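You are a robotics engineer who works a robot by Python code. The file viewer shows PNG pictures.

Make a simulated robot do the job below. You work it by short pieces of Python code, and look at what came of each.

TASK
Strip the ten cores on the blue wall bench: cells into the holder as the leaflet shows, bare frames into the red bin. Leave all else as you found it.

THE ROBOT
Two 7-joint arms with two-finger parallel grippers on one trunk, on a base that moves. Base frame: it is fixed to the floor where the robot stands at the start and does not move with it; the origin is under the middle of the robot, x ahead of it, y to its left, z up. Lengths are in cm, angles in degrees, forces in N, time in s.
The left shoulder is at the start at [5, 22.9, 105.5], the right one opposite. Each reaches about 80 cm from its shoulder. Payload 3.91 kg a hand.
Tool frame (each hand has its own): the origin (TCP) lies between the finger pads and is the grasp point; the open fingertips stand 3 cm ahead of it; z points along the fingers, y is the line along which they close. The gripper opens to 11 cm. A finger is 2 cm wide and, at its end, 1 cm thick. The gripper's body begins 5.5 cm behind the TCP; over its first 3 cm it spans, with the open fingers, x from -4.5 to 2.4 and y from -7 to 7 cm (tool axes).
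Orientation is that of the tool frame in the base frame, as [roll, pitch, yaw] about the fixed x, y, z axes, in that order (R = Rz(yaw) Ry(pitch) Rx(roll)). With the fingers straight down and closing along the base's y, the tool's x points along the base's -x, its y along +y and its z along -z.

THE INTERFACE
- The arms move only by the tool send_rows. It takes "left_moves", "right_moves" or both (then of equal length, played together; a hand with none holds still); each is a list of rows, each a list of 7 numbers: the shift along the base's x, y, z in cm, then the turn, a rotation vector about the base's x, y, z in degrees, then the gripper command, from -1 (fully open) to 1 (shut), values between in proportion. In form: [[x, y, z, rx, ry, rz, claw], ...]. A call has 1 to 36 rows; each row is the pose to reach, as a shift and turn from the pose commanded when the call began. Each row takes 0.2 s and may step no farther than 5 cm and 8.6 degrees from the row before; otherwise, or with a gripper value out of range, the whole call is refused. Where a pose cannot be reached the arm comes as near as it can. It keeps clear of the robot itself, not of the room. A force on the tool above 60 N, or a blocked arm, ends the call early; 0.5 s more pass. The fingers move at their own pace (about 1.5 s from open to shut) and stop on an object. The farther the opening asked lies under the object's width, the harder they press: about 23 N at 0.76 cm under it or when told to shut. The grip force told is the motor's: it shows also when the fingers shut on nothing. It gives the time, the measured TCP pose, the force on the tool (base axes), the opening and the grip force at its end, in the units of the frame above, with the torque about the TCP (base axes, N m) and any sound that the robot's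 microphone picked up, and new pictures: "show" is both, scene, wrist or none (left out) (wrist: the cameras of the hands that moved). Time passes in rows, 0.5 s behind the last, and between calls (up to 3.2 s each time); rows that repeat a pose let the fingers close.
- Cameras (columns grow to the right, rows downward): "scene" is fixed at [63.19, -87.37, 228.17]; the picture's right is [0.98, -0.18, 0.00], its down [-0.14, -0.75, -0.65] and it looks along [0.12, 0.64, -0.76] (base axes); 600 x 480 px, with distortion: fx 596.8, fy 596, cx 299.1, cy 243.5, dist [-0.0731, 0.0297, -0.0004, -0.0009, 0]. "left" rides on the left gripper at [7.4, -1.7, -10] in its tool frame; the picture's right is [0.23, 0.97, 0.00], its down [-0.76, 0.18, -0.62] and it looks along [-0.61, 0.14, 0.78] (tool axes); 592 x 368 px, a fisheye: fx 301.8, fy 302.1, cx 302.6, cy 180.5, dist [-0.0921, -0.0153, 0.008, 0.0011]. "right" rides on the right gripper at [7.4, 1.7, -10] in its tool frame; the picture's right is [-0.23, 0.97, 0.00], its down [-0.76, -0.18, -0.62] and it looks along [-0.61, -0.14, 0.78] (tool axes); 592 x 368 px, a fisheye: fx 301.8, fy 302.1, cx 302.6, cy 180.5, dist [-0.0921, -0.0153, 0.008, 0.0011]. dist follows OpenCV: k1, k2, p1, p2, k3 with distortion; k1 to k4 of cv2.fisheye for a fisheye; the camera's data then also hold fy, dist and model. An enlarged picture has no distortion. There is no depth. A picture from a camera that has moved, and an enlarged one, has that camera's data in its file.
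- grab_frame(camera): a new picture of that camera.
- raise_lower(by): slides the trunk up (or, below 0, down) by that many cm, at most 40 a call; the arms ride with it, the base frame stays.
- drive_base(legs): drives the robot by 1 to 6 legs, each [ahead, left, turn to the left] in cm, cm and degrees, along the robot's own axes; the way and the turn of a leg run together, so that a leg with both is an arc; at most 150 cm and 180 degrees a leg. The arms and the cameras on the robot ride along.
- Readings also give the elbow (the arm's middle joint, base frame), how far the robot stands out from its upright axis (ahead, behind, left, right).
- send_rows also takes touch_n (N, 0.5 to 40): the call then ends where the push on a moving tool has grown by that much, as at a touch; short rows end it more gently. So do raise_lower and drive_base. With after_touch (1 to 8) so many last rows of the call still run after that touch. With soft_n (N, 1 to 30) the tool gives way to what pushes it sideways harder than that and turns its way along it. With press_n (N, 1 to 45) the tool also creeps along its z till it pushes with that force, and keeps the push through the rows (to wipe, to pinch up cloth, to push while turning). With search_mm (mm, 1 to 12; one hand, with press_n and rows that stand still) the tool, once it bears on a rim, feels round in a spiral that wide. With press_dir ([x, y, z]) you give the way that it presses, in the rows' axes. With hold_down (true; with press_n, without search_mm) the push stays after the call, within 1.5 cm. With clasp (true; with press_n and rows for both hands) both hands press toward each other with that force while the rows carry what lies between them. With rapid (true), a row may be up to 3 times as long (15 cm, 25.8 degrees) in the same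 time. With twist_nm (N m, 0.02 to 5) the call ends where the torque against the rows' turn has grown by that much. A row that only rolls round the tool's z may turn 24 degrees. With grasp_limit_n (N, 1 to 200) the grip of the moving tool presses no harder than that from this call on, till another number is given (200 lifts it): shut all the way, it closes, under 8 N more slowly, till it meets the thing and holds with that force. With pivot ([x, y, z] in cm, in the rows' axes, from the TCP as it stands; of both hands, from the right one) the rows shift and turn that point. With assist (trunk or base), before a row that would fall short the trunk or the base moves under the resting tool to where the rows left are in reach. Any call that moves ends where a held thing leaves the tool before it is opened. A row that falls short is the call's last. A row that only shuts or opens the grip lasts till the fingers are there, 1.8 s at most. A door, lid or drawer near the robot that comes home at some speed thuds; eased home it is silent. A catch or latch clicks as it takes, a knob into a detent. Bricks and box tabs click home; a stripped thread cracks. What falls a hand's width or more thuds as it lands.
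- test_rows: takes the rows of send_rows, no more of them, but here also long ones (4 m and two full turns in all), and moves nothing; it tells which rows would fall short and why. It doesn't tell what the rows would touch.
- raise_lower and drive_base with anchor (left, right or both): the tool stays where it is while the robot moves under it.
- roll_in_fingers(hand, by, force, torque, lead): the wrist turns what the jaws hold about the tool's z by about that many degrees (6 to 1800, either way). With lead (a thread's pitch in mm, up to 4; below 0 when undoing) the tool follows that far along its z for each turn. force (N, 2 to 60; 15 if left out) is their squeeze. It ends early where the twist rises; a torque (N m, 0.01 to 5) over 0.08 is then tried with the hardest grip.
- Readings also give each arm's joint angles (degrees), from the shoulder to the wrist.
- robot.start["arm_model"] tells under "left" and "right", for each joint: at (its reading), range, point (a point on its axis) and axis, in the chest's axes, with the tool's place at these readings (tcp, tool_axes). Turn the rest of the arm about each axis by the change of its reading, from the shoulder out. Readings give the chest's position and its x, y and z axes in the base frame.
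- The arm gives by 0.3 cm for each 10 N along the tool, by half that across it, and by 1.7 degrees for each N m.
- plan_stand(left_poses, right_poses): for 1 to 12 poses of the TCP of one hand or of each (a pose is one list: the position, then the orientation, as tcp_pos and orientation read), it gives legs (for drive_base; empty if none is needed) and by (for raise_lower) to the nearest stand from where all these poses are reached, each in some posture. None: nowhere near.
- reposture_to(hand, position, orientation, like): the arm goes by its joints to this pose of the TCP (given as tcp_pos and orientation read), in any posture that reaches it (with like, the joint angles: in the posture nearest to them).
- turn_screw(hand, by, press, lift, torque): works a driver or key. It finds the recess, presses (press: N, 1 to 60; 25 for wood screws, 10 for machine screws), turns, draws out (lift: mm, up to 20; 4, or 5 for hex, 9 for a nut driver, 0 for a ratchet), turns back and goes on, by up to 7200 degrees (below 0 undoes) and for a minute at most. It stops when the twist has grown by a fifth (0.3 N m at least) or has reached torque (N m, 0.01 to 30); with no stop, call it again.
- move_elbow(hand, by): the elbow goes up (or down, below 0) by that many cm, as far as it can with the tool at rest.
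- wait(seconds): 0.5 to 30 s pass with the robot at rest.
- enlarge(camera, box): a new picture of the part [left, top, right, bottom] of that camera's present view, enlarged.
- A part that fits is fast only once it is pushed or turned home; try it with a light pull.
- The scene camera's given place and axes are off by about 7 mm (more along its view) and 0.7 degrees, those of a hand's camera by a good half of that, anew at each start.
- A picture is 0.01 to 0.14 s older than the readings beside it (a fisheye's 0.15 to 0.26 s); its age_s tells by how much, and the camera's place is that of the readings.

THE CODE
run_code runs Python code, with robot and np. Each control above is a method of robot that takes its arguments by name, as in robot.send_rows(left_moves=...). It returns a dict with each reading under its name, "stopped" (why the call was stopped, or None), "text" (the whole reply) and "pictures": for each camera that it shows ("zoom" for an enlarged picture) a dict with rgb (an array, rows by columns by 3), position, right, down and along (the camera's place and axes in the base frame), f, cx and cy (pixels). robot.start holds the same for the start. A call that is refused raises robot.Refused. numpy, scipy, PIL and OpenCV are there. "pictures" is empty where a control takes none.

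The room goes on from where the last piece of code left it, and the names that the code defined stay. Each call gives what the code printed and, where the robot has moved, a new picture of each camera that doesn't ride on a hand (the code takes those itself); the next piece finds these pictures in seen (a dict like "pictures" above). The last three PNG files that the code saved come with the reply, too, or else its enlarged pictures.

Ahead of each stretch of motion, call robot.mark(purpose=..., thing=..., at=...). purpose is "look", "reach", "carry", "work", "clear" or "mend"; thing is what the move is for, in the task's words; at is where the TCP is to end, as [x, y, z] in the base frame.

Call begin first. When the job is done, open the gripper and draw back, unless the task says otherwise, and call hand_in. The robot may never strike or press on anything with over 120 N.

Request:
begin()

```text
The code runs in /workdir/runs/start0.
time_s: 0.0
left_tcp_pos: [53.93, 20.61, 106.75]
left_orientation: [179.9, 0.0, 179.9]
left_wrist_force: [-0.4, 0.2, -0.1]
left_wrist_torque: [-0.04, 0.0, -0.01]
left_finger_gap: 10.99
left_gripper_force: 0.0
left_joint angles: [104.3, 29.3, -74.8, 67.0, 93.4, -115.2, 40.1]
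left_elbow: [31.8, 36.34, 112.74]
right_tcp_pos: [39.53, -13.01, 100.76]
right_orientation: [179.9, 0.0, 180.0]
right_wrist_force: [-0.1, 0.5, -0.9]
right_wrist_torque: [0.01, 0.03, -0.02]
right_finger_gap: 11.0
right_gripper_force: 0.1
right_joint angles: [91.3, 34.8, -64.4, 109.2, -79.6, 114.4, -103.1]
right_elbow: [31.24, -39.12, 107.16]
trunk travel left (down, up): [-27.5, 22.8]
robot x, y, heading: [0.1, 0.05, 0.2]
stands out: [58.8, 29.5, 43.4, 45.9]
chest position: [0.02, -0.08, 105.45]
chest axes: [[1.0, 0.0, 0.0], [0.0, 1.0, 0.0], [0.0, 0.0, 1.0]]
at 0 s; pictures: scene
```

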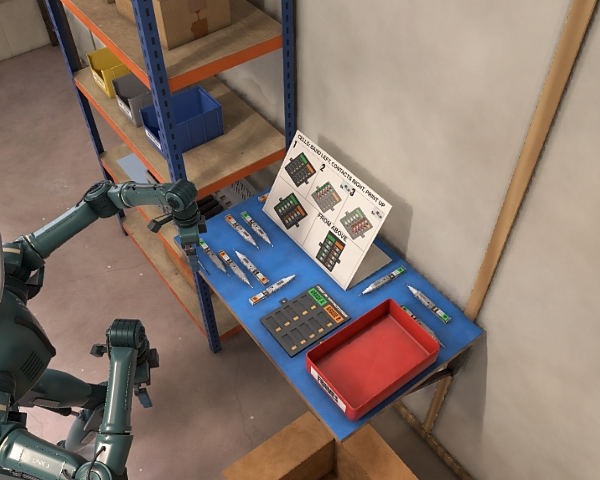

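```python
from PIL import Image
import json
print(robot.start.keys())
print({k:v for k,v in robot.start.items() if k not in('pictures','text')})
def save(p,name,scale=1):
    im=Image.fromarray(p['rgb'])
    if scale!=1: im=im.resize((int(im.width*scale),int(im.height*scale)),Image.LANCZOS)
    im.save(name)
z=robot.enlarge(camera='scene',box=[255,120,405,300])
p=z['pictures']['zoom']; print(p['rgb'].shape,{k:v for k,v in p.items() if k!='rgb'})
save(p,'leaf.png')
z=robot.enlarge(camera='scene',box=[180,190,330,320]); save(z['pictures']['zoom'],'a.png')
z=robot.enlarge(camera='scene',box=[250,250,470,430]); save(z['pictures']['zoom'],'b.png')
```

```text
dict_keys(['stopped', 'text', 'time_s', 'left_tcp_pos', 'left_orientation', 'left_wrist_force', 'left_wrist_torque', 'left_finger_gap', 'left_gripper_force', 'left_joint angles', 'left_elbow', 'right_tcp_pos', 'right_orientation', 'right_wrist_force', 'right_wrist_torque', 'right_finger_gap', 'right_gripper_force', 'right_joint angles', 'right_elbow', 'trunk travel left (down, up)', 'robot x, y, heading', 'stands out', 'chest position', 'chest axes', 'pictures', 'arm_model'])
{'stopped': None, 'time_s': 0.0, 'left_tcp_pos': [53.93, 20.61, 106.75], 'left_orientation': [179.9, 0.0, 179.9], 'left_wrist_force': [-0.4, 0.2, -0.1], 'left_wrist_torque': [-0.04, 0.0, -0.01], 'left_finger_gap': 10.99, 'left_gripper_force': 0.0, 'left_joint angles': [104.3, 29.3, -74.8, 67.0, 93.4, -115.2, 40.1], 'left_elbow': [31.8, 36.34, 112.74], 'right_tcp_pos': [39.53, -13.01, 100.76], 'right_orientation': [179.9, 0.0, 180.0], 'right_wrist_force': [-0.1, 0.5, -0.9], 'right_wrist_torque': [0.01, 0.03, -0.02], 'right_finger_gap': 11.0, 'right_gripper_force': 0.1, 'right_joint angles': [91.3, 34.8, -64.4, 109.2, -79.6, 114.4, -103.1], 'right_elbow':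 [31.24, -39.12, 107.16], 'trunk travel left (down, up)': [-27.5, 22.8], 'robot x, y, heading': [0.1, 0.05, 0.2], 'stands out': [58.8, 29.5, 43.4, 45.9], 'chest position': [0.02, -0.08, 105.45], 'chest axes': [[1.0, 0.0, 0.0], [0.0, 1.0, 0.0], [0.0, 0.0, 1.0]], 'arm_model': {'left': {'at': [104.28, 29.34, -74.81, 66.97, 93.36, -115.17, 40.07], 'range': [[-66.0, 170.0], [-23.0, 147.0], [-147.0, 147.0], [2.0, 144.0], [-164.0, 164.0], [-115.0, 115.0], [-172.0, 172.0]], 'point': [[5.0, 16.46, 0.0], [5.0, 22.9, 0.0], [12.86, 27.46, 2.0], [31.98, 36.41, 7.41], [39.87, 32.37, 11.59], [54.01, 20.49, 20.27], [54.01, 20.49, 14.77]], 'axis': [[0.0, -1.0, 0.0], [-0.2466, 0.0, 0.9691], [-0.8448, -0.49, -0.215], [0.3624, -0.2284, -0.9036], [-0.6928, 0.5825, -0.4251], [-0.6436, -0.7653, 0.0002], [0.0003, 0.0, 1.0]], 'slides': [False, False, False, False, False, False, False], 'tcp': [54.0, 20.49, 1.27], 'tool_axes': [[-1.0, -0.0002, 0.0003], [-0.0002, 1.0, 0.0], [-0.0003, 0.0, -1.0]]}, 'right': {'at': [91.29, 34.83, -64.38, 109.22, -79.65, 114.39, -103.12], 'range': [[-66.0, 170.0], [-23.0, 147.0], [-147.0, 147.0], [2.0, 144.0], [-164.0, 164.0], [-115.0, 115.0], [-172.0, 172.0]], 'point': [[5.0, -16.46, 0.0], [5.0, -22.9, 0.0], [12.63, -28.21, 0.17], [31.45, -39.13, 1.46], [35.32, -31.2, 5.75], [39.54, -13.11, 14.18], [39.54, -13.11, 8.68]], 'axis': [[0.0, -1.0, 0.0], [0.0226, 0.0, -0.9997], [0.8206, -0.5712, 0.0185], [-0.2672, -0.3549, 0.8959], [0.2068, 0.8869, 0.413], [-0.9739, 0.2271, 0.0001], [-0.0001, 0.0, -1.0]], 'slides': [False, False, False, False, False, False, False], 'tcp': [39.54, -13.11, -4.82], 'tool_axes': [[-1.0, 0.0001, 0.0001], [0.0001, 1.0, 0.0], [-0.0001, 0.0, -1.0]]}}}
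(479, 600, 3) {'position': array([ 63.19, -87.37, 228.17]), 'right': array([ 0.9839, -0.1786,  0.    ]), 'down': array([-0.1362, -0.7506, -0.6466]), 'along': array([ 0.1155,  0.6362, -0.7628]), 'f': 1577.7, 'cx': 217.6, 'cy': 328.5, 'age_s': 0.114}
at 0 s; pictures: leaf.png, a.png, b.png
```

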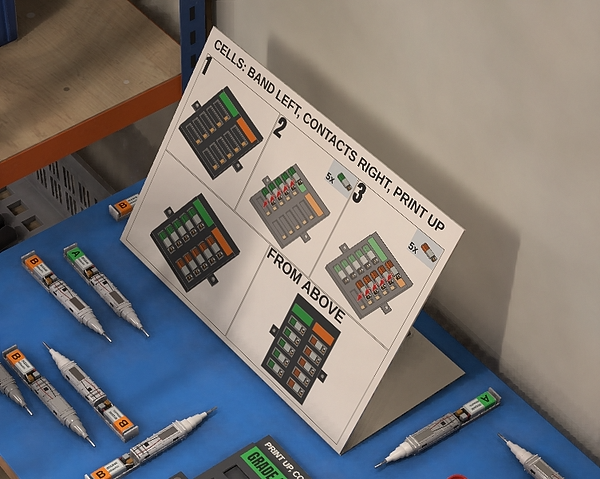

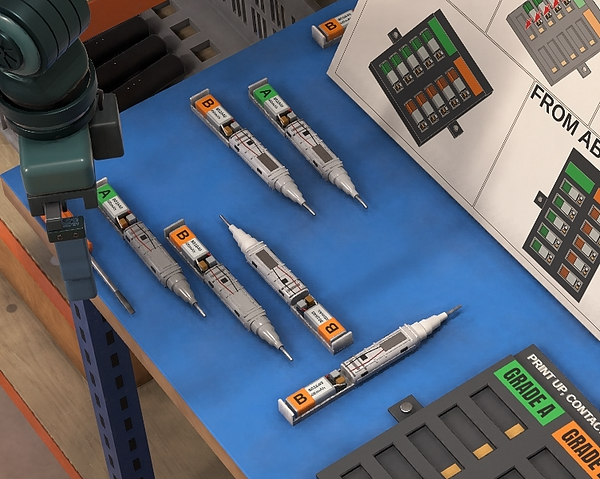

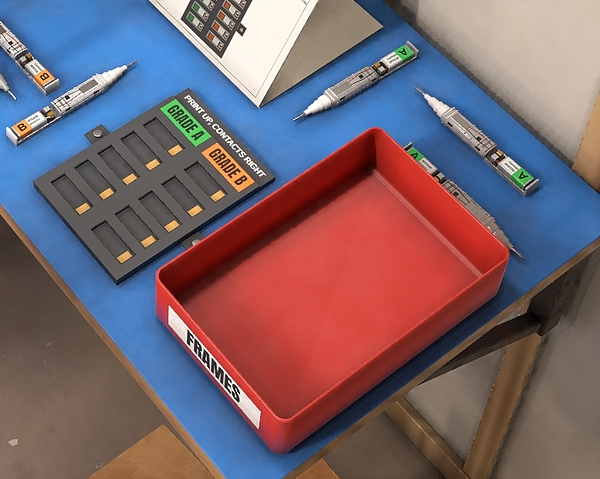

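```python
z=robot.enlarge(camera='scene',box=[270,130,350,215]); save(z['pictures']['zoom'],'l1.png',1.5)
z=robot.enlarge(camera='scene',box=[310,170,390,255]); save(z['pictures']['zoom'],'l2.png',1.5)
z=robot.enlarge(camera='scene',box=[265,185,365,285]); save(z['pictures']['zoom'],'l3.png',1.5)
```

```text
at 0 s; pictures: l1.png, l2.png, l3.png
```

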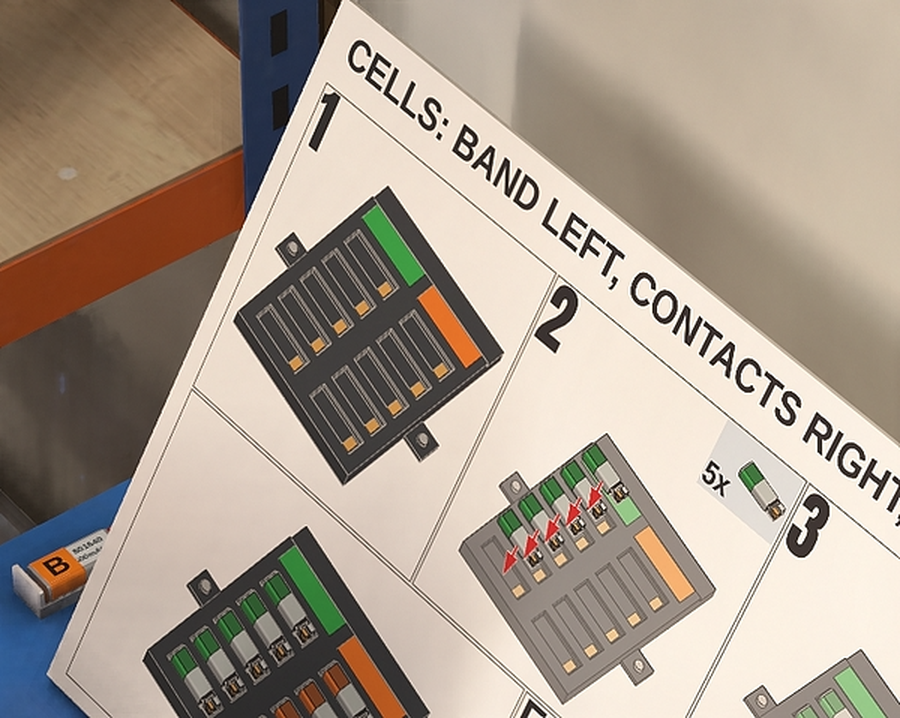

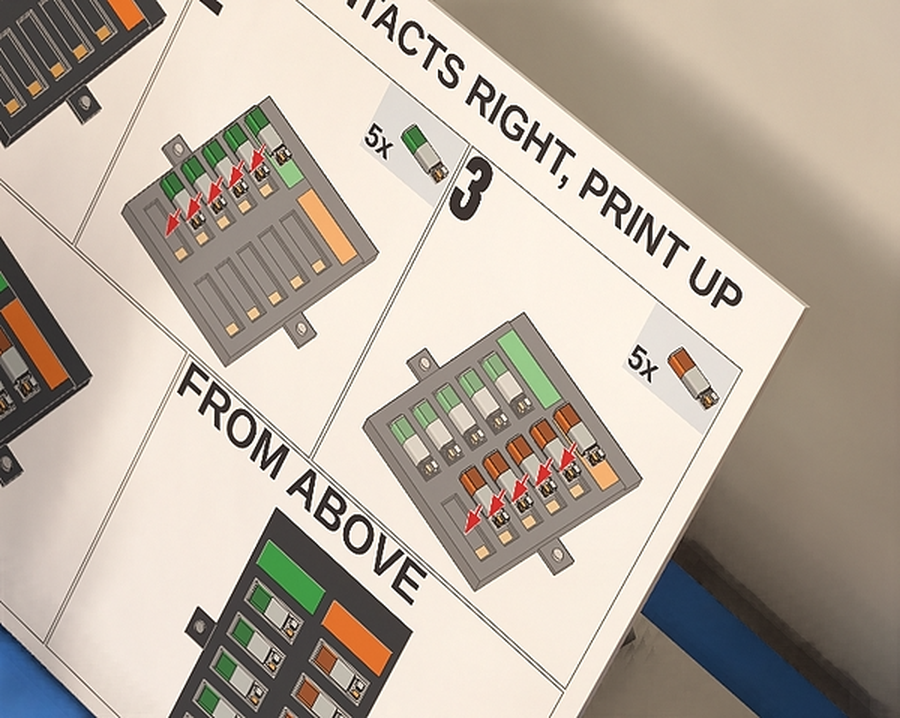

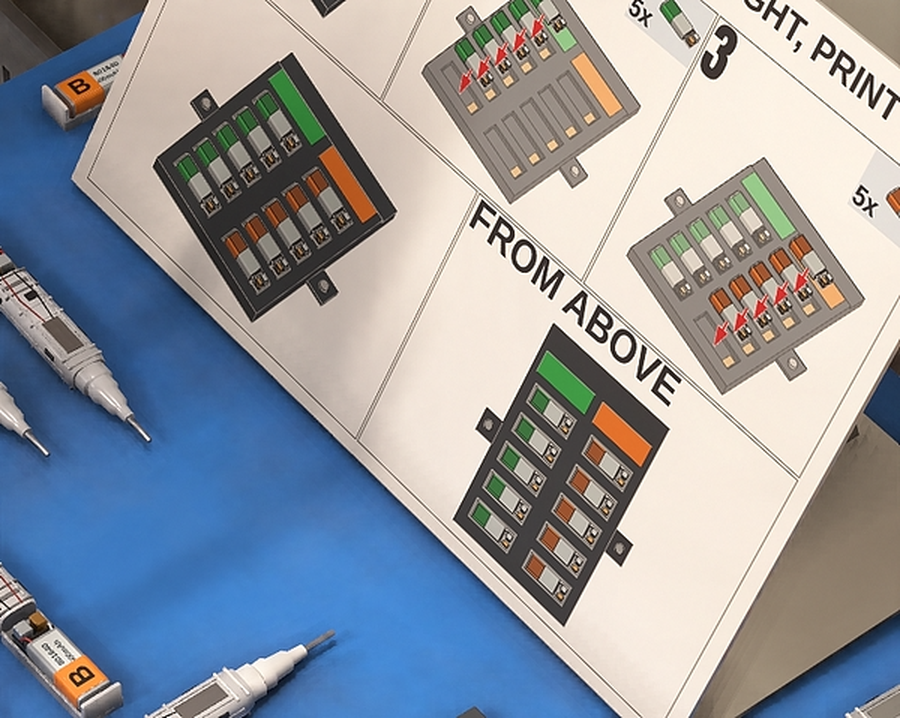

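```python
z=robot.enlarge(camera='scene',box=[180,225,280,305]); save(z['pictures']['zoom'],'l1.png',1.5)
r=robot.grab_frame(camera='left'); save(r['pictures']['left'],'l2.png',1.5); print({k:v for k,v in r['pictures']['left'].items() if k!='rgb'})
r=robot.grab_frame(camera='right'); save(r['pictures']['right'],'l3.png',1.5)
```

```text
{'position': array([ 46.66,  18.85, 116.94]), 'right': array([-0.2285,  0.9736,  0.0011]), 'down': array([0.7611, 0.1778, 0.6238]), 'along': array([ 0.6071,  0.1434, -0.7816]), 'f': 301.8, 'cx': 302.6, 'cy': 180.5, 'fy': 302.1, 'dist': array([-0.0921, -0.0153,  0.008 ,  0.0011]), 'model': 'fisheye', 'age_s': 0.232}
at 0 s; pictures: l1.png, l2.png, l3.png
```

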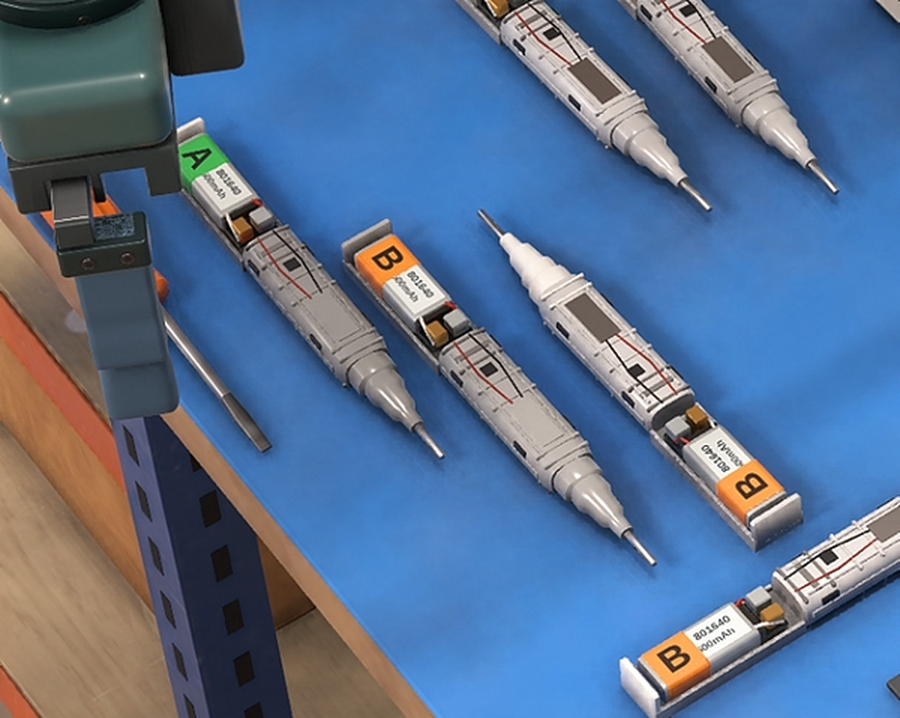

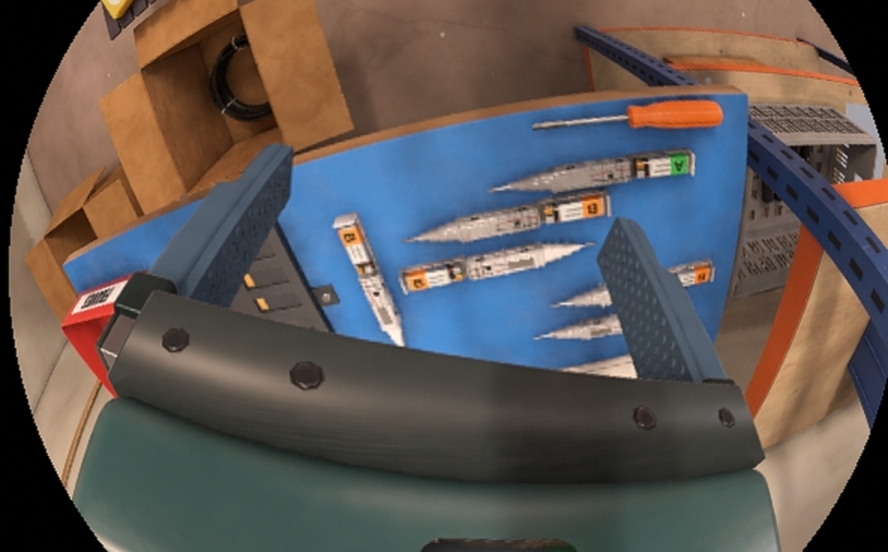

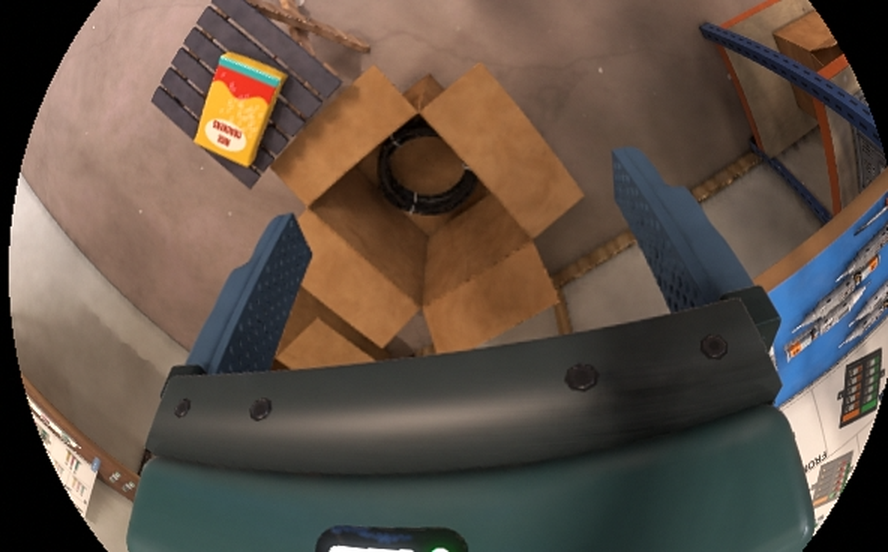

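```python
import cv2
from scipy.spatial.transform import Rotation as Rot
np.set_printoptions(precision=2,suppress=True,linewidth=160)
def axes(p): 
    return np.array([p['right'],p['down'],p['along']],float)
def ray(p,u,v):
    f=p['f']; fy=p.get('fy',f)
    K=np.array([[f,0,p['cx']],[0,fy,p['cy']],[0,0,1.]])
    pt=np.array([[[u,v]]],float)
    if p.get('dist') is None: x,y=(u-p['cx'])/f,(v-p['cy'])/fy
    elif p.get('model')=='fisheye': x,y=cv2.fisheye.undistortPoints(pt,K,np.array(p['dist'],float).reshape(4,1))[0,0]
    else: x,y=cv2.undistortPoints(pt,K,np.array(p['dist'],float))[0,0]
    d=axes(p).T@np.array([x,y,1.]); return np.array(p['position'],float),d/np.linalg.norm(d)
def hit(p,u,v,z):
    o,d=ray(p,u,v); return o+d*(z-o[2])/d[2]
def proj(p,P):
    P=np.atleast_2d(np.array(P,float)); c=(P-np.array(p['position']))@axes(p).T
    f=p['f']; fy=p.get('fy',f)
    K=np.array([[f,0,p['cx']],[0,fy,p['cy']],[0,0,1.]])
    if p.get('dist') is None: uv=np.c_[c[:,0]/c[:,2]*f+p['cx'],c[:,1]/c[:,2]*fy+p['cy']]
    elif p.get('model')=='fisheye': uv=cv2.fisheye.projectPoints(c.reshape(-1,1,3),np.zeros(3),np.zeros(3),K,np.array(p['dist'],float).reshape(4,1))[0].reshape(-1,2)
    else: uv=cv2.projectPoints(c.reshape(-1,1,3),np.zeros(3),np.zeros(3),K,np.array(p['dist'],float))[0].reshape(-1,2)
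    return uv
def tri(*rs):
    A=np.zeros((3,3));b=np.zeros(3)
    for o,d in rs:
        M=np.eye(3)-np.outer(d,d);A+=M;b+=M@o
    P=np.linalg.solve(A,b)
    return P,[float(np.linalg.norm(np.cross(P-o,d))) for o,d in rs]
def zoom(cam,box,name=None,scale=1):
    p=robot.enlarge(camera=cam,box=[int(b) for b in box])['pictures']['zoom']
    if name: save(p,name,scale)
    return p
S0=robot.grab_frame(camera='scene')['pictures']['scene']
print({k:v for k,v in S0.items() if k!='rgb'})
L0=robot.grab_frame(camera='left')['pictures']['left']
zl1=zoom('left',[320,50,500,160],'l1.png',1.5); print(zl1['rgb'].shape,{k:v for k,v in zl1.items() if k!='rgb'})
zl2=zoom('left',[210,120,410,240],'l2.png',1.5)
zs1=zoom('scene',[180,225,280,305],'l3.png',1.5)
```

```text
{'position': array([ 63.19, -87.37, 228.17]), 'right': array([ 0.98, -0.18,  0.  ]), 'down': array([-0.14, -0.75, -0.65]), 'along': array([ 0.12,  0.64, -0.76]), 'f': 596.8, 'cx': 299.1, 'cy': 243.5, 'fy': 596.0, 'dist': array([-0.07,  0.03, -0.  , -0.  ,  0.  ]), 'model': 'radial', 'age_s': 0.114}
(592, 592, 3) {'position': array([ 46.66,  18.85, 116.94]), 'right': array([-0.23,  0.97,  0.  ]), 'down': array([0.76, 0.18, 0.62]), 'along': array([ 0.61,  0.14, -0.78]), 'f': 674.1, 'cx': -39.2, 'cy': 527.3, 'age_s': 0.232}
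at 0 s; pictures: l1.png, l2.png, l3.png
```

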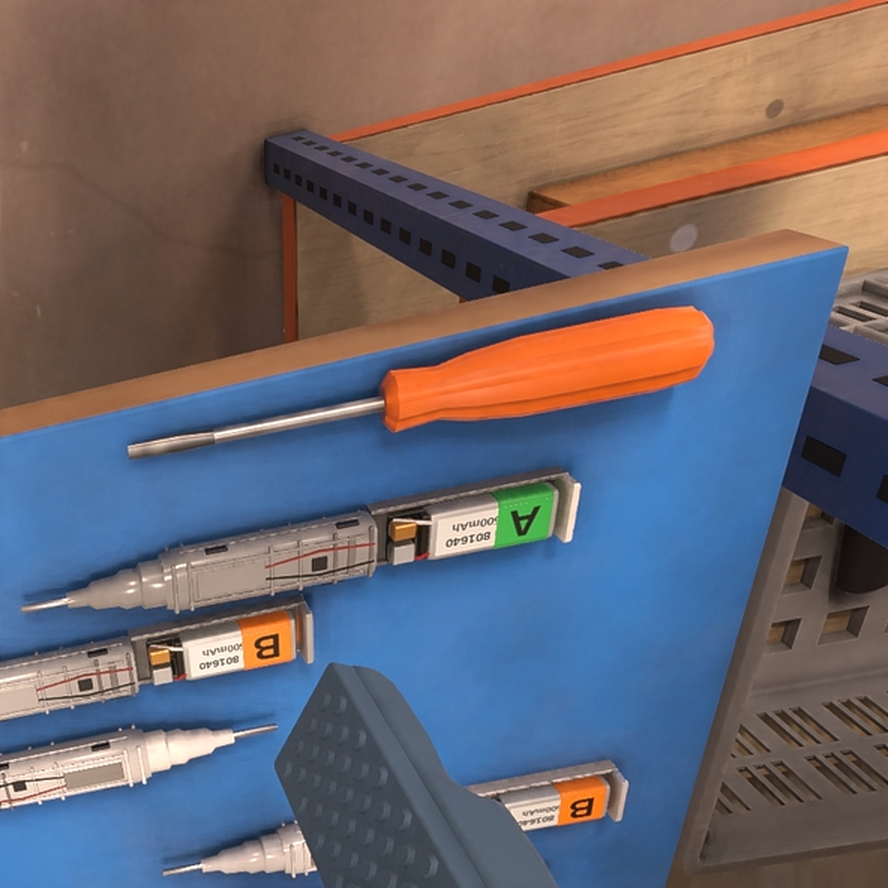

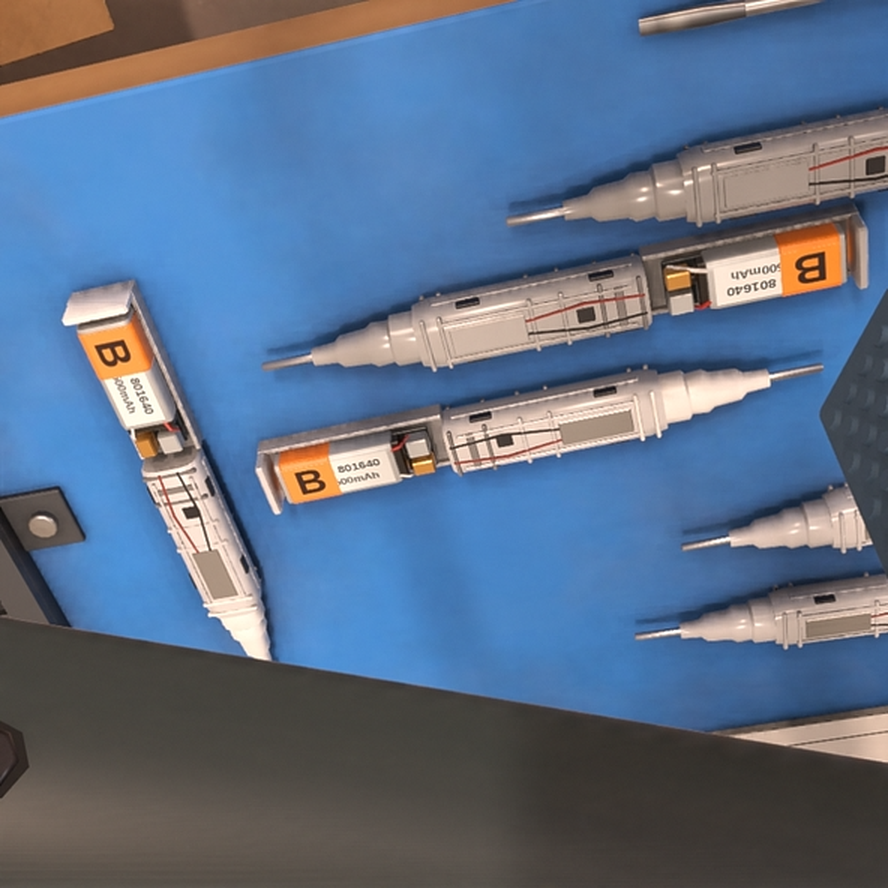

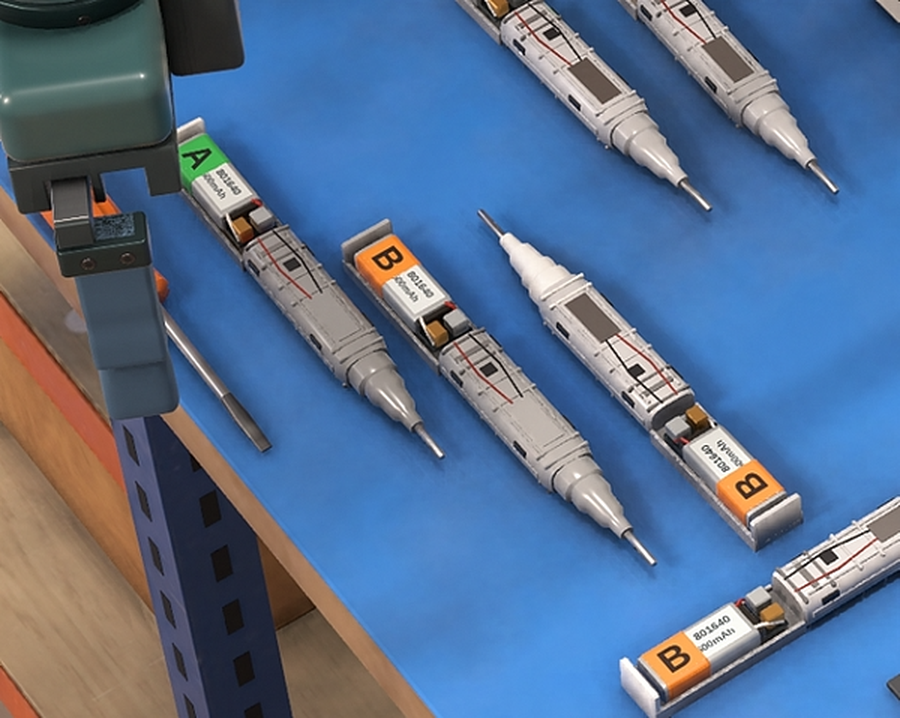

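```python
def R_(p,u,v,s=1.5): return ray(p,(u+.5)/s-.5,(v+.5)/s-.5)
pairs={'sd tip':(R_(zs1,267,447),R_(zl2,641,26)),
'A tip':(R_(zs1,441,457),R_(zl2,509,221)),
'B1 tip':(R_(zs1,654,563),R_(zl2,264,367)),
'B2 tip':(R_(zs1,480,211),R_(zl2,822,369)),
'B3 tip':(R_(zs1,709,208),R_(zl2,683,547)),
'A2 tip':(R_(zs1,836,191),R_(zl2,636,637)),
'B1 letter':(R_(zs1,386,259),R_(zl2,811,268)),
'B2 letter':(R_(zs1,750,486),R_(zl2,311,482)),
'B4 letter':(R_(zs1,674,659),R_(zl2,112,353)),
'A letter':(R_(zs1,198,157),R_(zl1,525,521)),
'B1 chip':(R_(zs1,488,369),R_(zl2,585,315)),
'B2 chip':(R_(zs1,636,371),R_(zl2,505,440)),
}
for k,v in pairs.items(): print(k,*tri(*v))
```

```text
sd tip [56.61 27.52 82.33] [0.9361706418299222, 0.9361706418299297]
A tip [62.46 25.16 83.76] [1.0682901751954077, 1.0682901751954152]
B1 tip [68.95 19.03 84.27] [1.0038239343544335, 1.0038239343544584]
B2 tip [64.69 35.31 84.9 ] [1.2554201908775042, 1.2554201908774956]
B3 tip [72.54 33.77 85.14] [1.2058867657110939, 1.2058867657110892]
A2 tip [76.98 33.63 85.3 ] [1.2083018396241796, 1.2083018396242013]
B1 letter [61.35 33.52 85.01] [1.223038457573579, 1.2230384575735915]
B2 letter [72.46 21.12 85.18] [1.0867177922508542, 1.086717792250883]
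B4 letter [69.08 14.48 84.91] [0.9399625709874938, 0.9399625709875231]
A letter [55.15 39.65 84.87] [1.298620803288926, 1.298620803288934]
B1 chip [64.36 27.84 85.  ] [1.1168361413115167, 1.1168361413115027]
B2 chip [69.27 26.72 85.26] [1.1340231726779986, 1.1340231726779975]
at 0 s; pictures: none, as the robot has not moved
```

```python
from PIL import ImageDraw
def ortho(p,x0,x1,y0,y1,z,ppc=10,grid=10):
    # picture: up = +x, left = +y
    H=int((x1-x0)*ppc);W=int((y1-y0)*ppc)
    X=x1-(np.arange(H)+.5)/ppc;Y=y1-(np.arange(W)+.5)/ppc
    YY,XX=np.meshgrid(Y,X)
    uv=proj(p,np.c_[XX.ravel(),YY.ravel(),np.full(XX.size,z)]).astype(np.float32)
    im=cv2.remap(p['rgb'],uv[:,0].reshape(H,W),uv[:,1].reshape(H,W),cv2.INTER_CUBIC)
    im=Image.fromarray(im);d=ImageDraw.Draw(im)
    if grid:
        for x in np.arange(np.ceil(x0/grid)*grid,x1,grid):
            d.line([(0,(x1-x)*ppc),(W,(x1-x)*ppc)],fill=(255,255,0));d.text((2,(x1-x)*ppc),'%g'%x,fill=(255,255,255))
        for y in np.arange(np.ceil(y0/grid)*grid,y1,grid):
            d.line([((y1-y)*ppc,0),((y1-y)*ppc,H)],fill=(255,255,0));d.text(((y1-y)*ppc+2,2),'%g'%y,fill=(255,255,255))
    return im
zb=zoom('scene',[165,175,495,450])
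ortho(zb,40,140,-45,70,84,9).save('o.png')
zh=zoom('scene',[140,160,240,280],'h1.png',1.5)
zr=zoom('scene',[80,310,180,420],'h2.png',1.5)
```

```text
at 0 s; pictures: o.png, h1.png, h2.png
```

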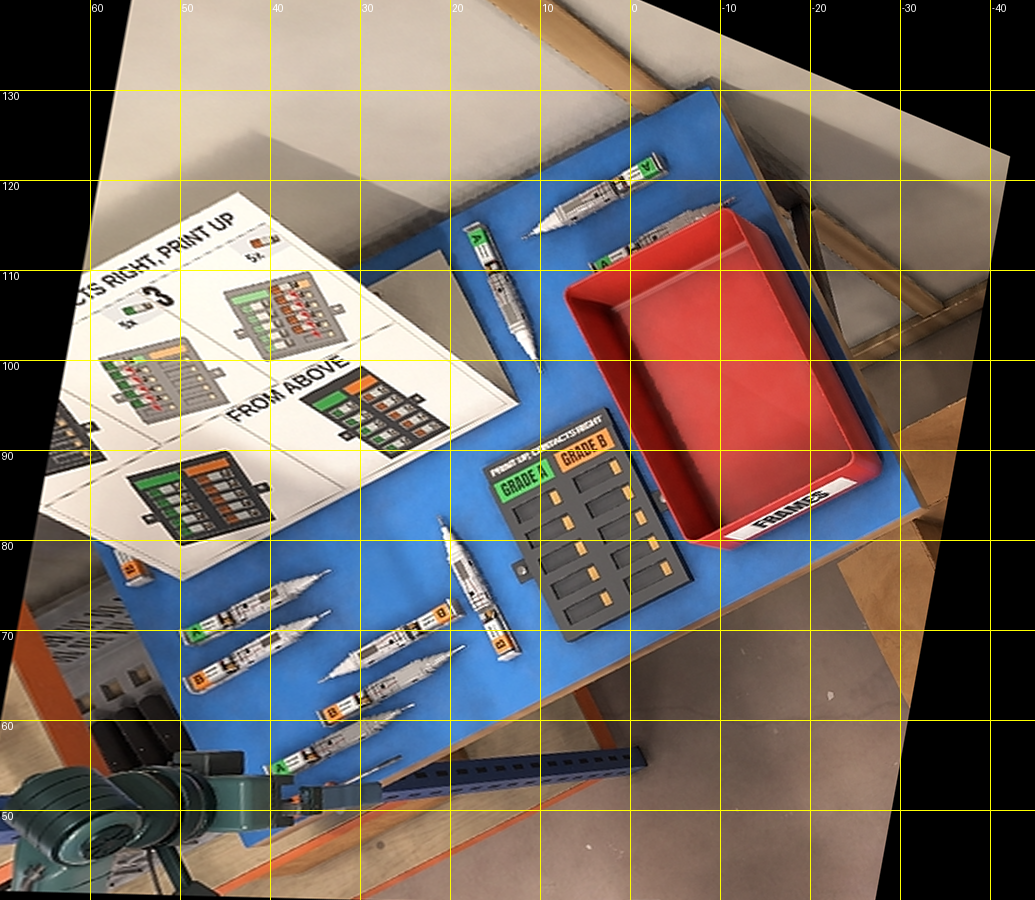

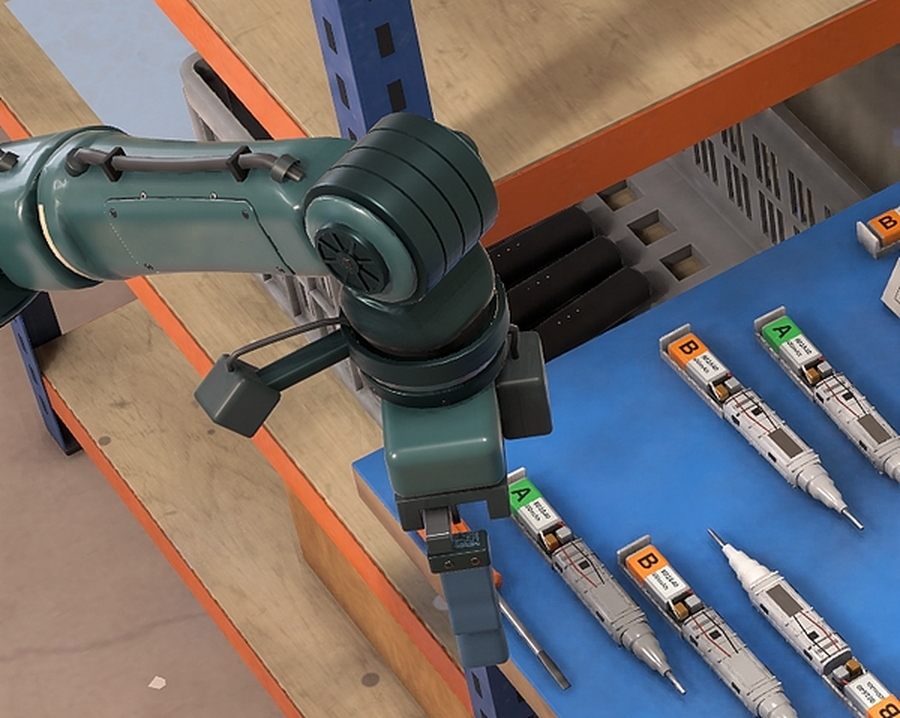

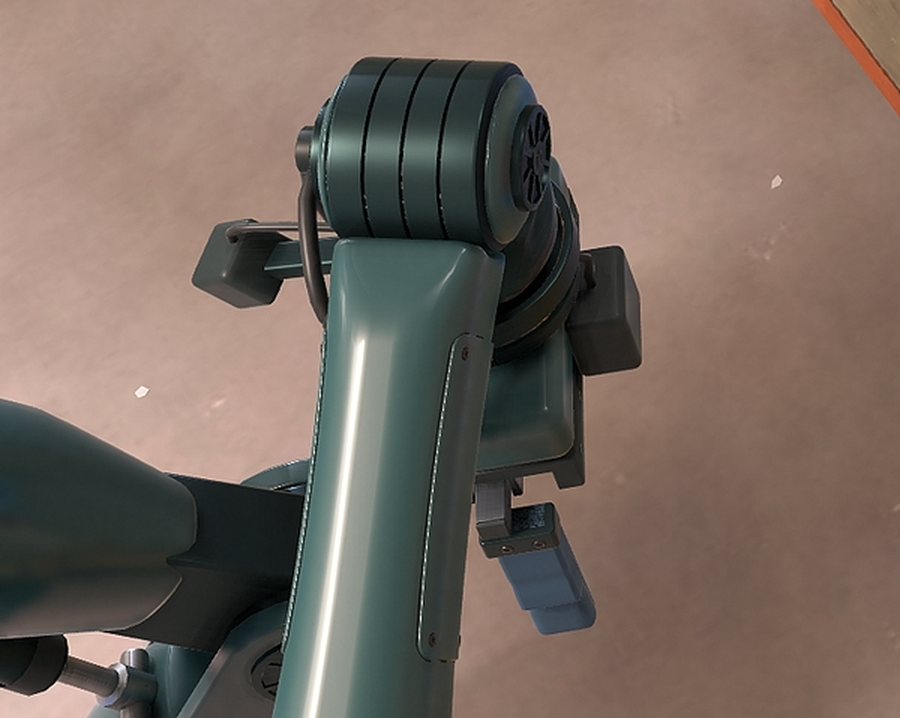

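```python
save(S0,'s.png',2)
zoom('scene',[0,230,250,480],'h1.png',1.5)
zoom('scene',[200,340,480,480],'h2.png',1.5)
```

```text
at 0 s; pictures: s.png, h1.png, h2.png
```

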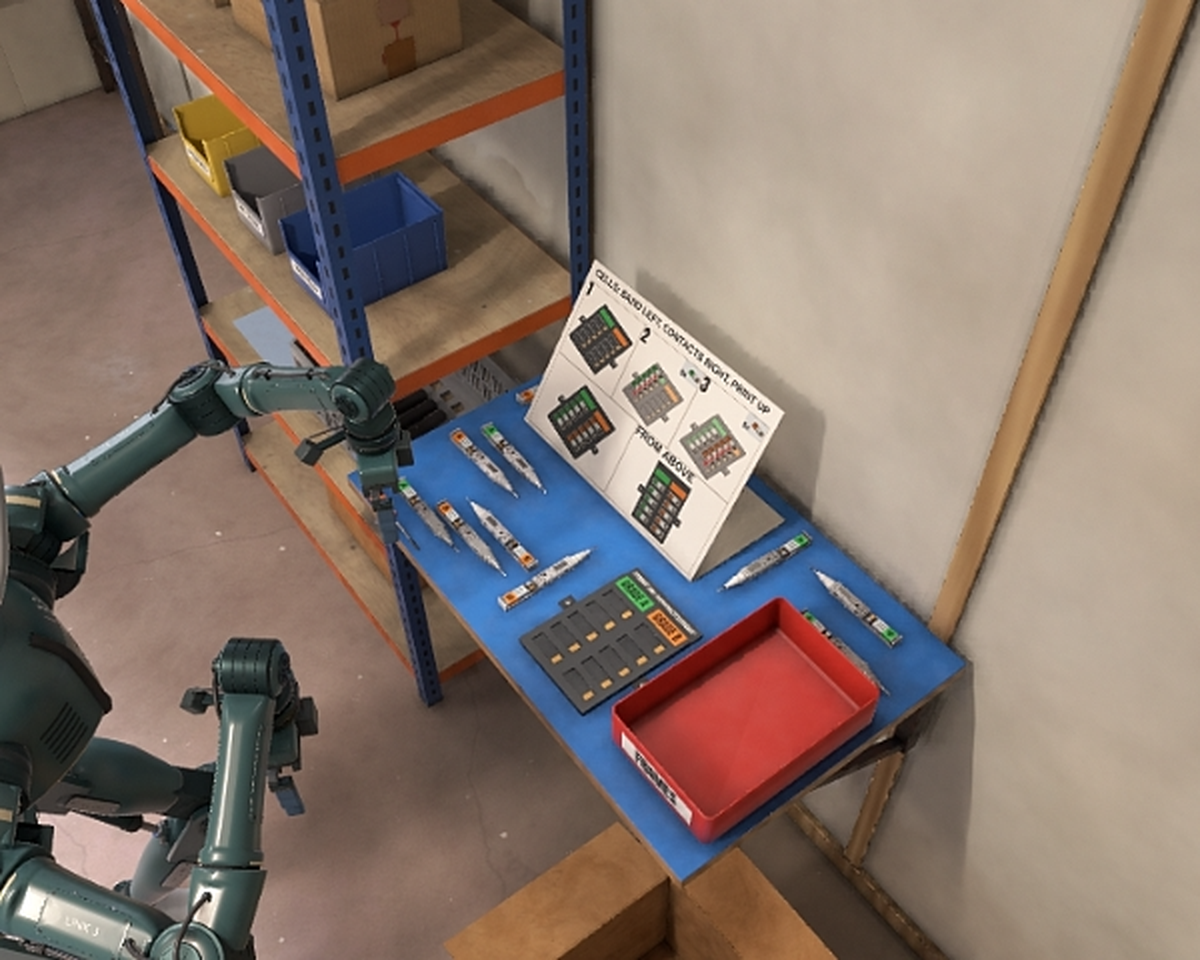

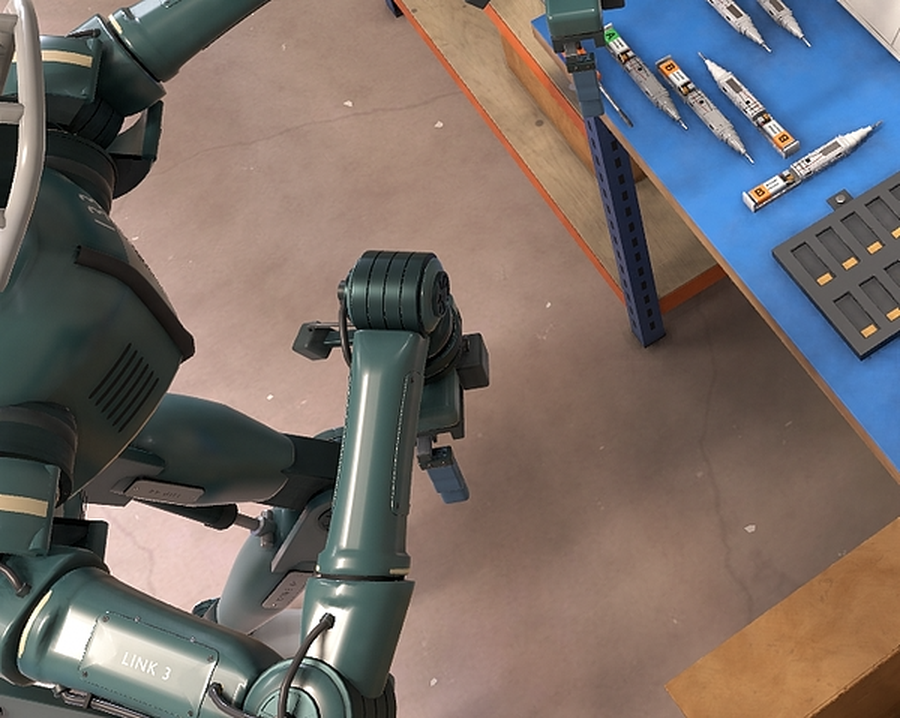

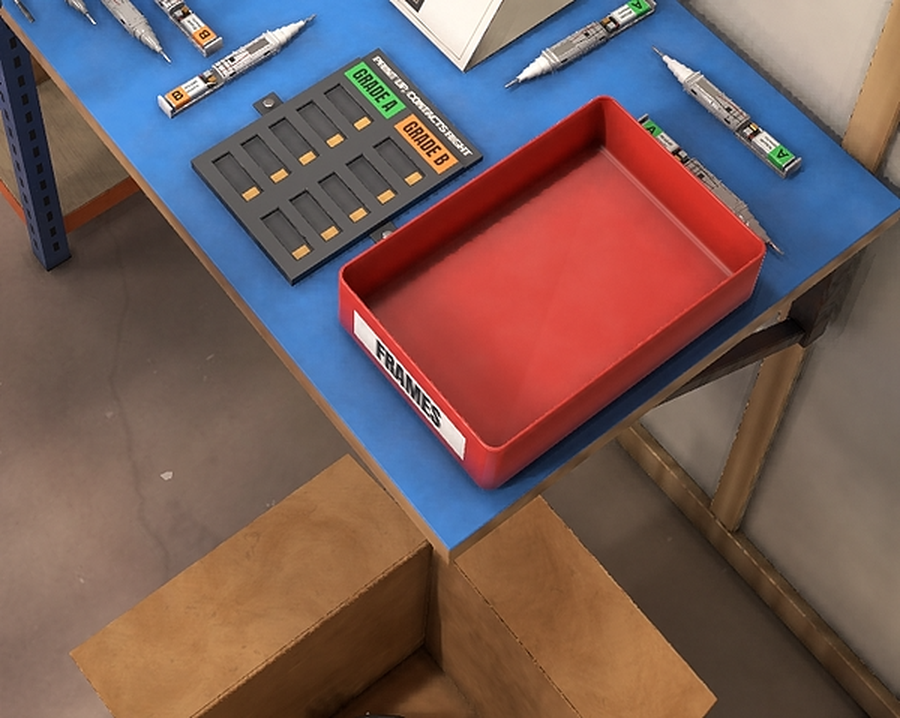

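```python
R0=robot.grab_frame(camera='right')['pictures']['right']
save(R0,'r.png',2); save(L0,'l.png',2)
zh=zoom('scene',[252,278,358,362],'h1.png',1.5)
```

```text
at 0 s; pictures: r.png, l.png, h1.png
```

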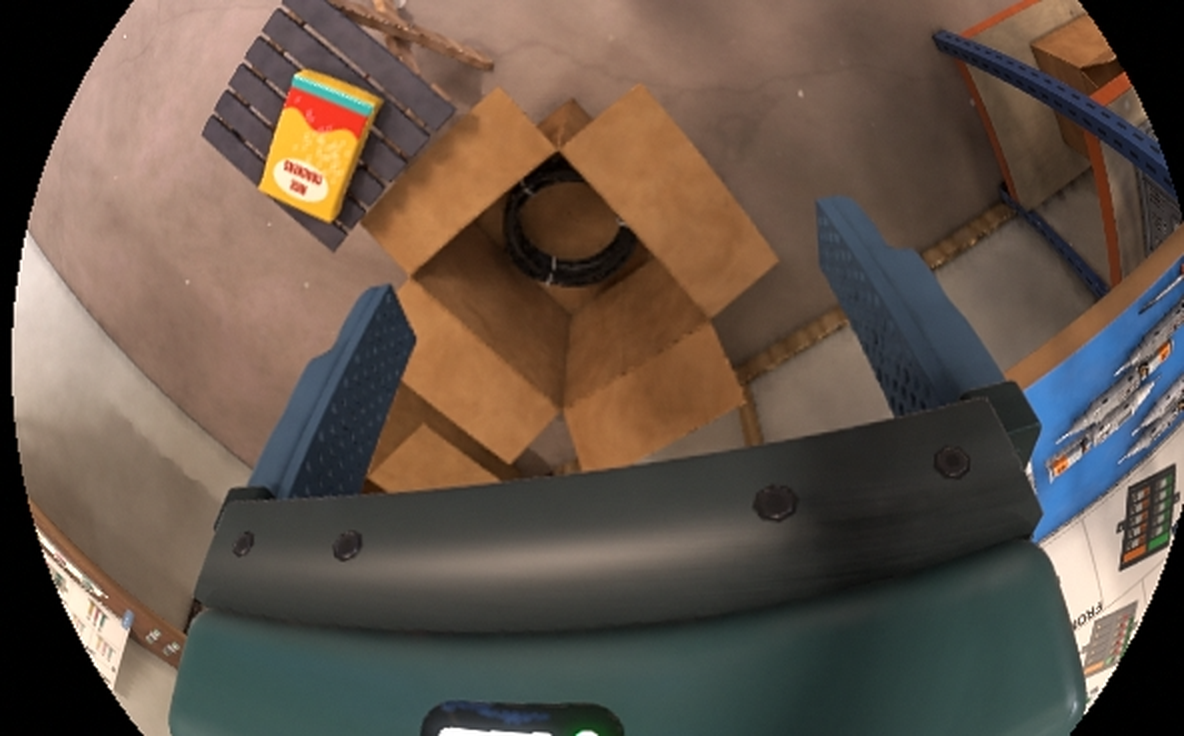

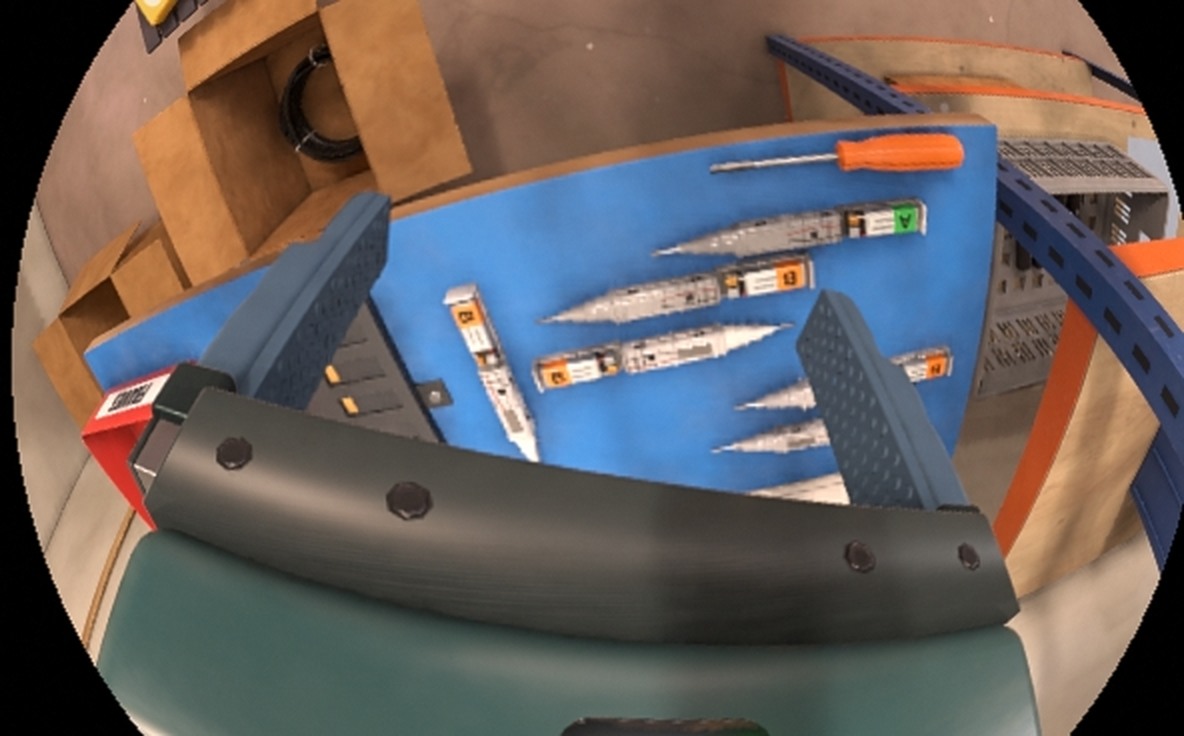

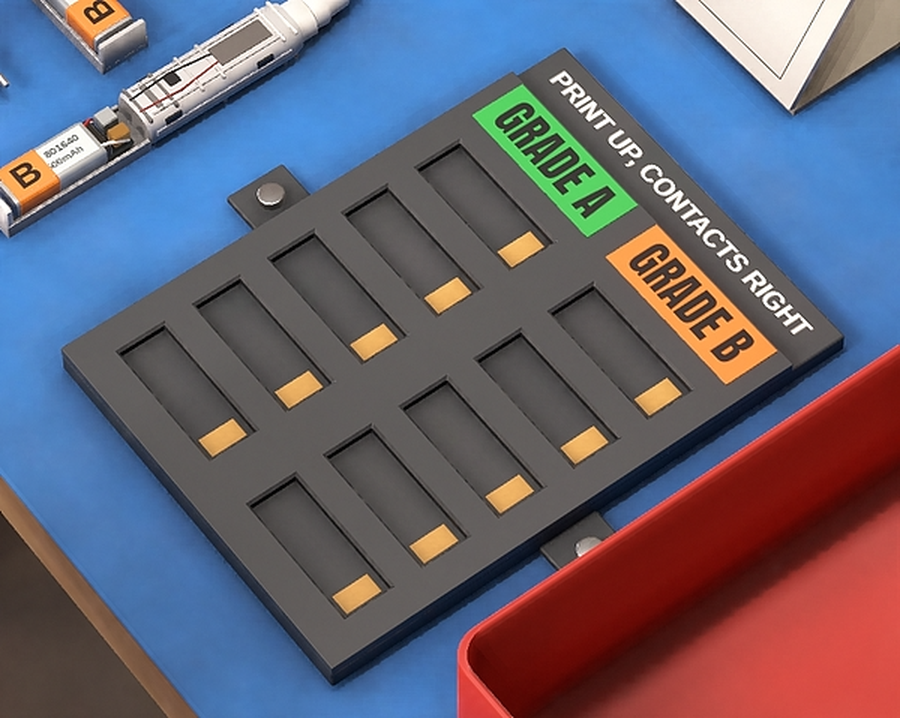

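```python
def R2(p,u,v): return R_(p,u,v,2)
print('flap1',*tri(R2(S0,445,945),R2(R0,640,85)))
print('flap2',*tri(R2(S0,618,823),R2(R0,778,260),R2(L0,470,173)))
print('corner',*tri(R2(R0,557,150),R2(L0,318,8)))
print('corner2',*tri(R2(R0,412,277),R2(L0,188,93)))
print('post foot',*tri(R2(S0,428,706),R2(R0,935,38),R2(L0,769,40)))
print('speck',*tri(R2(S0,503,835),R2(R0,801,93),R2(L0,590,46)))
def H2(p,u,v,z): return hit(p,(u+.5)/2-.5,(v+.5)/2-.5,z)
for z in (35,45):
  print(z,[H2(R0,*q,z) for q in [(500,88),(362,225),(203,133),(335,252),(456,110),(290,0)]])
print(H2(R0,492,66,0))
print('bench',[H2(S0,*q,83.5) for q in [(350,477),(682,880),(970,662)]])
print('L bench',[H2(L0,*q,83.5) for q in [(996,126),(85,352),(955,455)]])
```

```text
flap1 [ 50.62 -11.26  20.47] [1.093588172511745, 1.093588172511746]
flap2 [84.11  4.91 24.22] [1.6466026834593364, 1.4072125293391813, 0.7142906522333555]
corner [ 56.1  -23.86  31.18] [0.06841707160508649, 0.06841707160508201]
corner2 [ 70.58 -52.28  30.64] [0.20094299381094638, 0.20094299381093308]
post foot [50.87 53.91 -4.53] [2.887437866048635, 2.1715733528728998, 0.967401359632543]
speck [63.16 20.02 -5.61] [1.8576446552952652, 1.8612453784026508, 0.6157740514977058]
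35 [array([ 44.31, -28.09,  35.  ]), array([ 57.61, -54.29,  35.  ]), array([ 31.56, -76.59,  35.  ]), array([ 60.42, -60.82,  35.  ]), array([ 45.51, -34.6 ,  35.  ]), array([ 19.15, -52.99,  35.  ])]
45 [array([ 42.69, -25.89,  45.  ]), array([ 54.23, -48.63,  45.  ]), array([ 31.62, -67.99,  45.  ]), array([ 56.67, -54.29,  45.  ]), array([ 43.73, -31.54,  45.  ]), array([ 20.85, -47.5 ,  45.  ])]
[ 45.16 -36.04   0.  ]
bench [array([46.22, 42.59, 83.5 ]), array([ 83.85, -31.97,  83.5 ]), array([131.34,  -8.29,  83.5 ])]
L bench [array([46.45, 46.33, 83.5 ]), array([ 84.54, -31.88,  83.5 ]), array([76.31, 61.64, 83.5 ])]
at 0 s; pictures: none, as the robot has not moved
```

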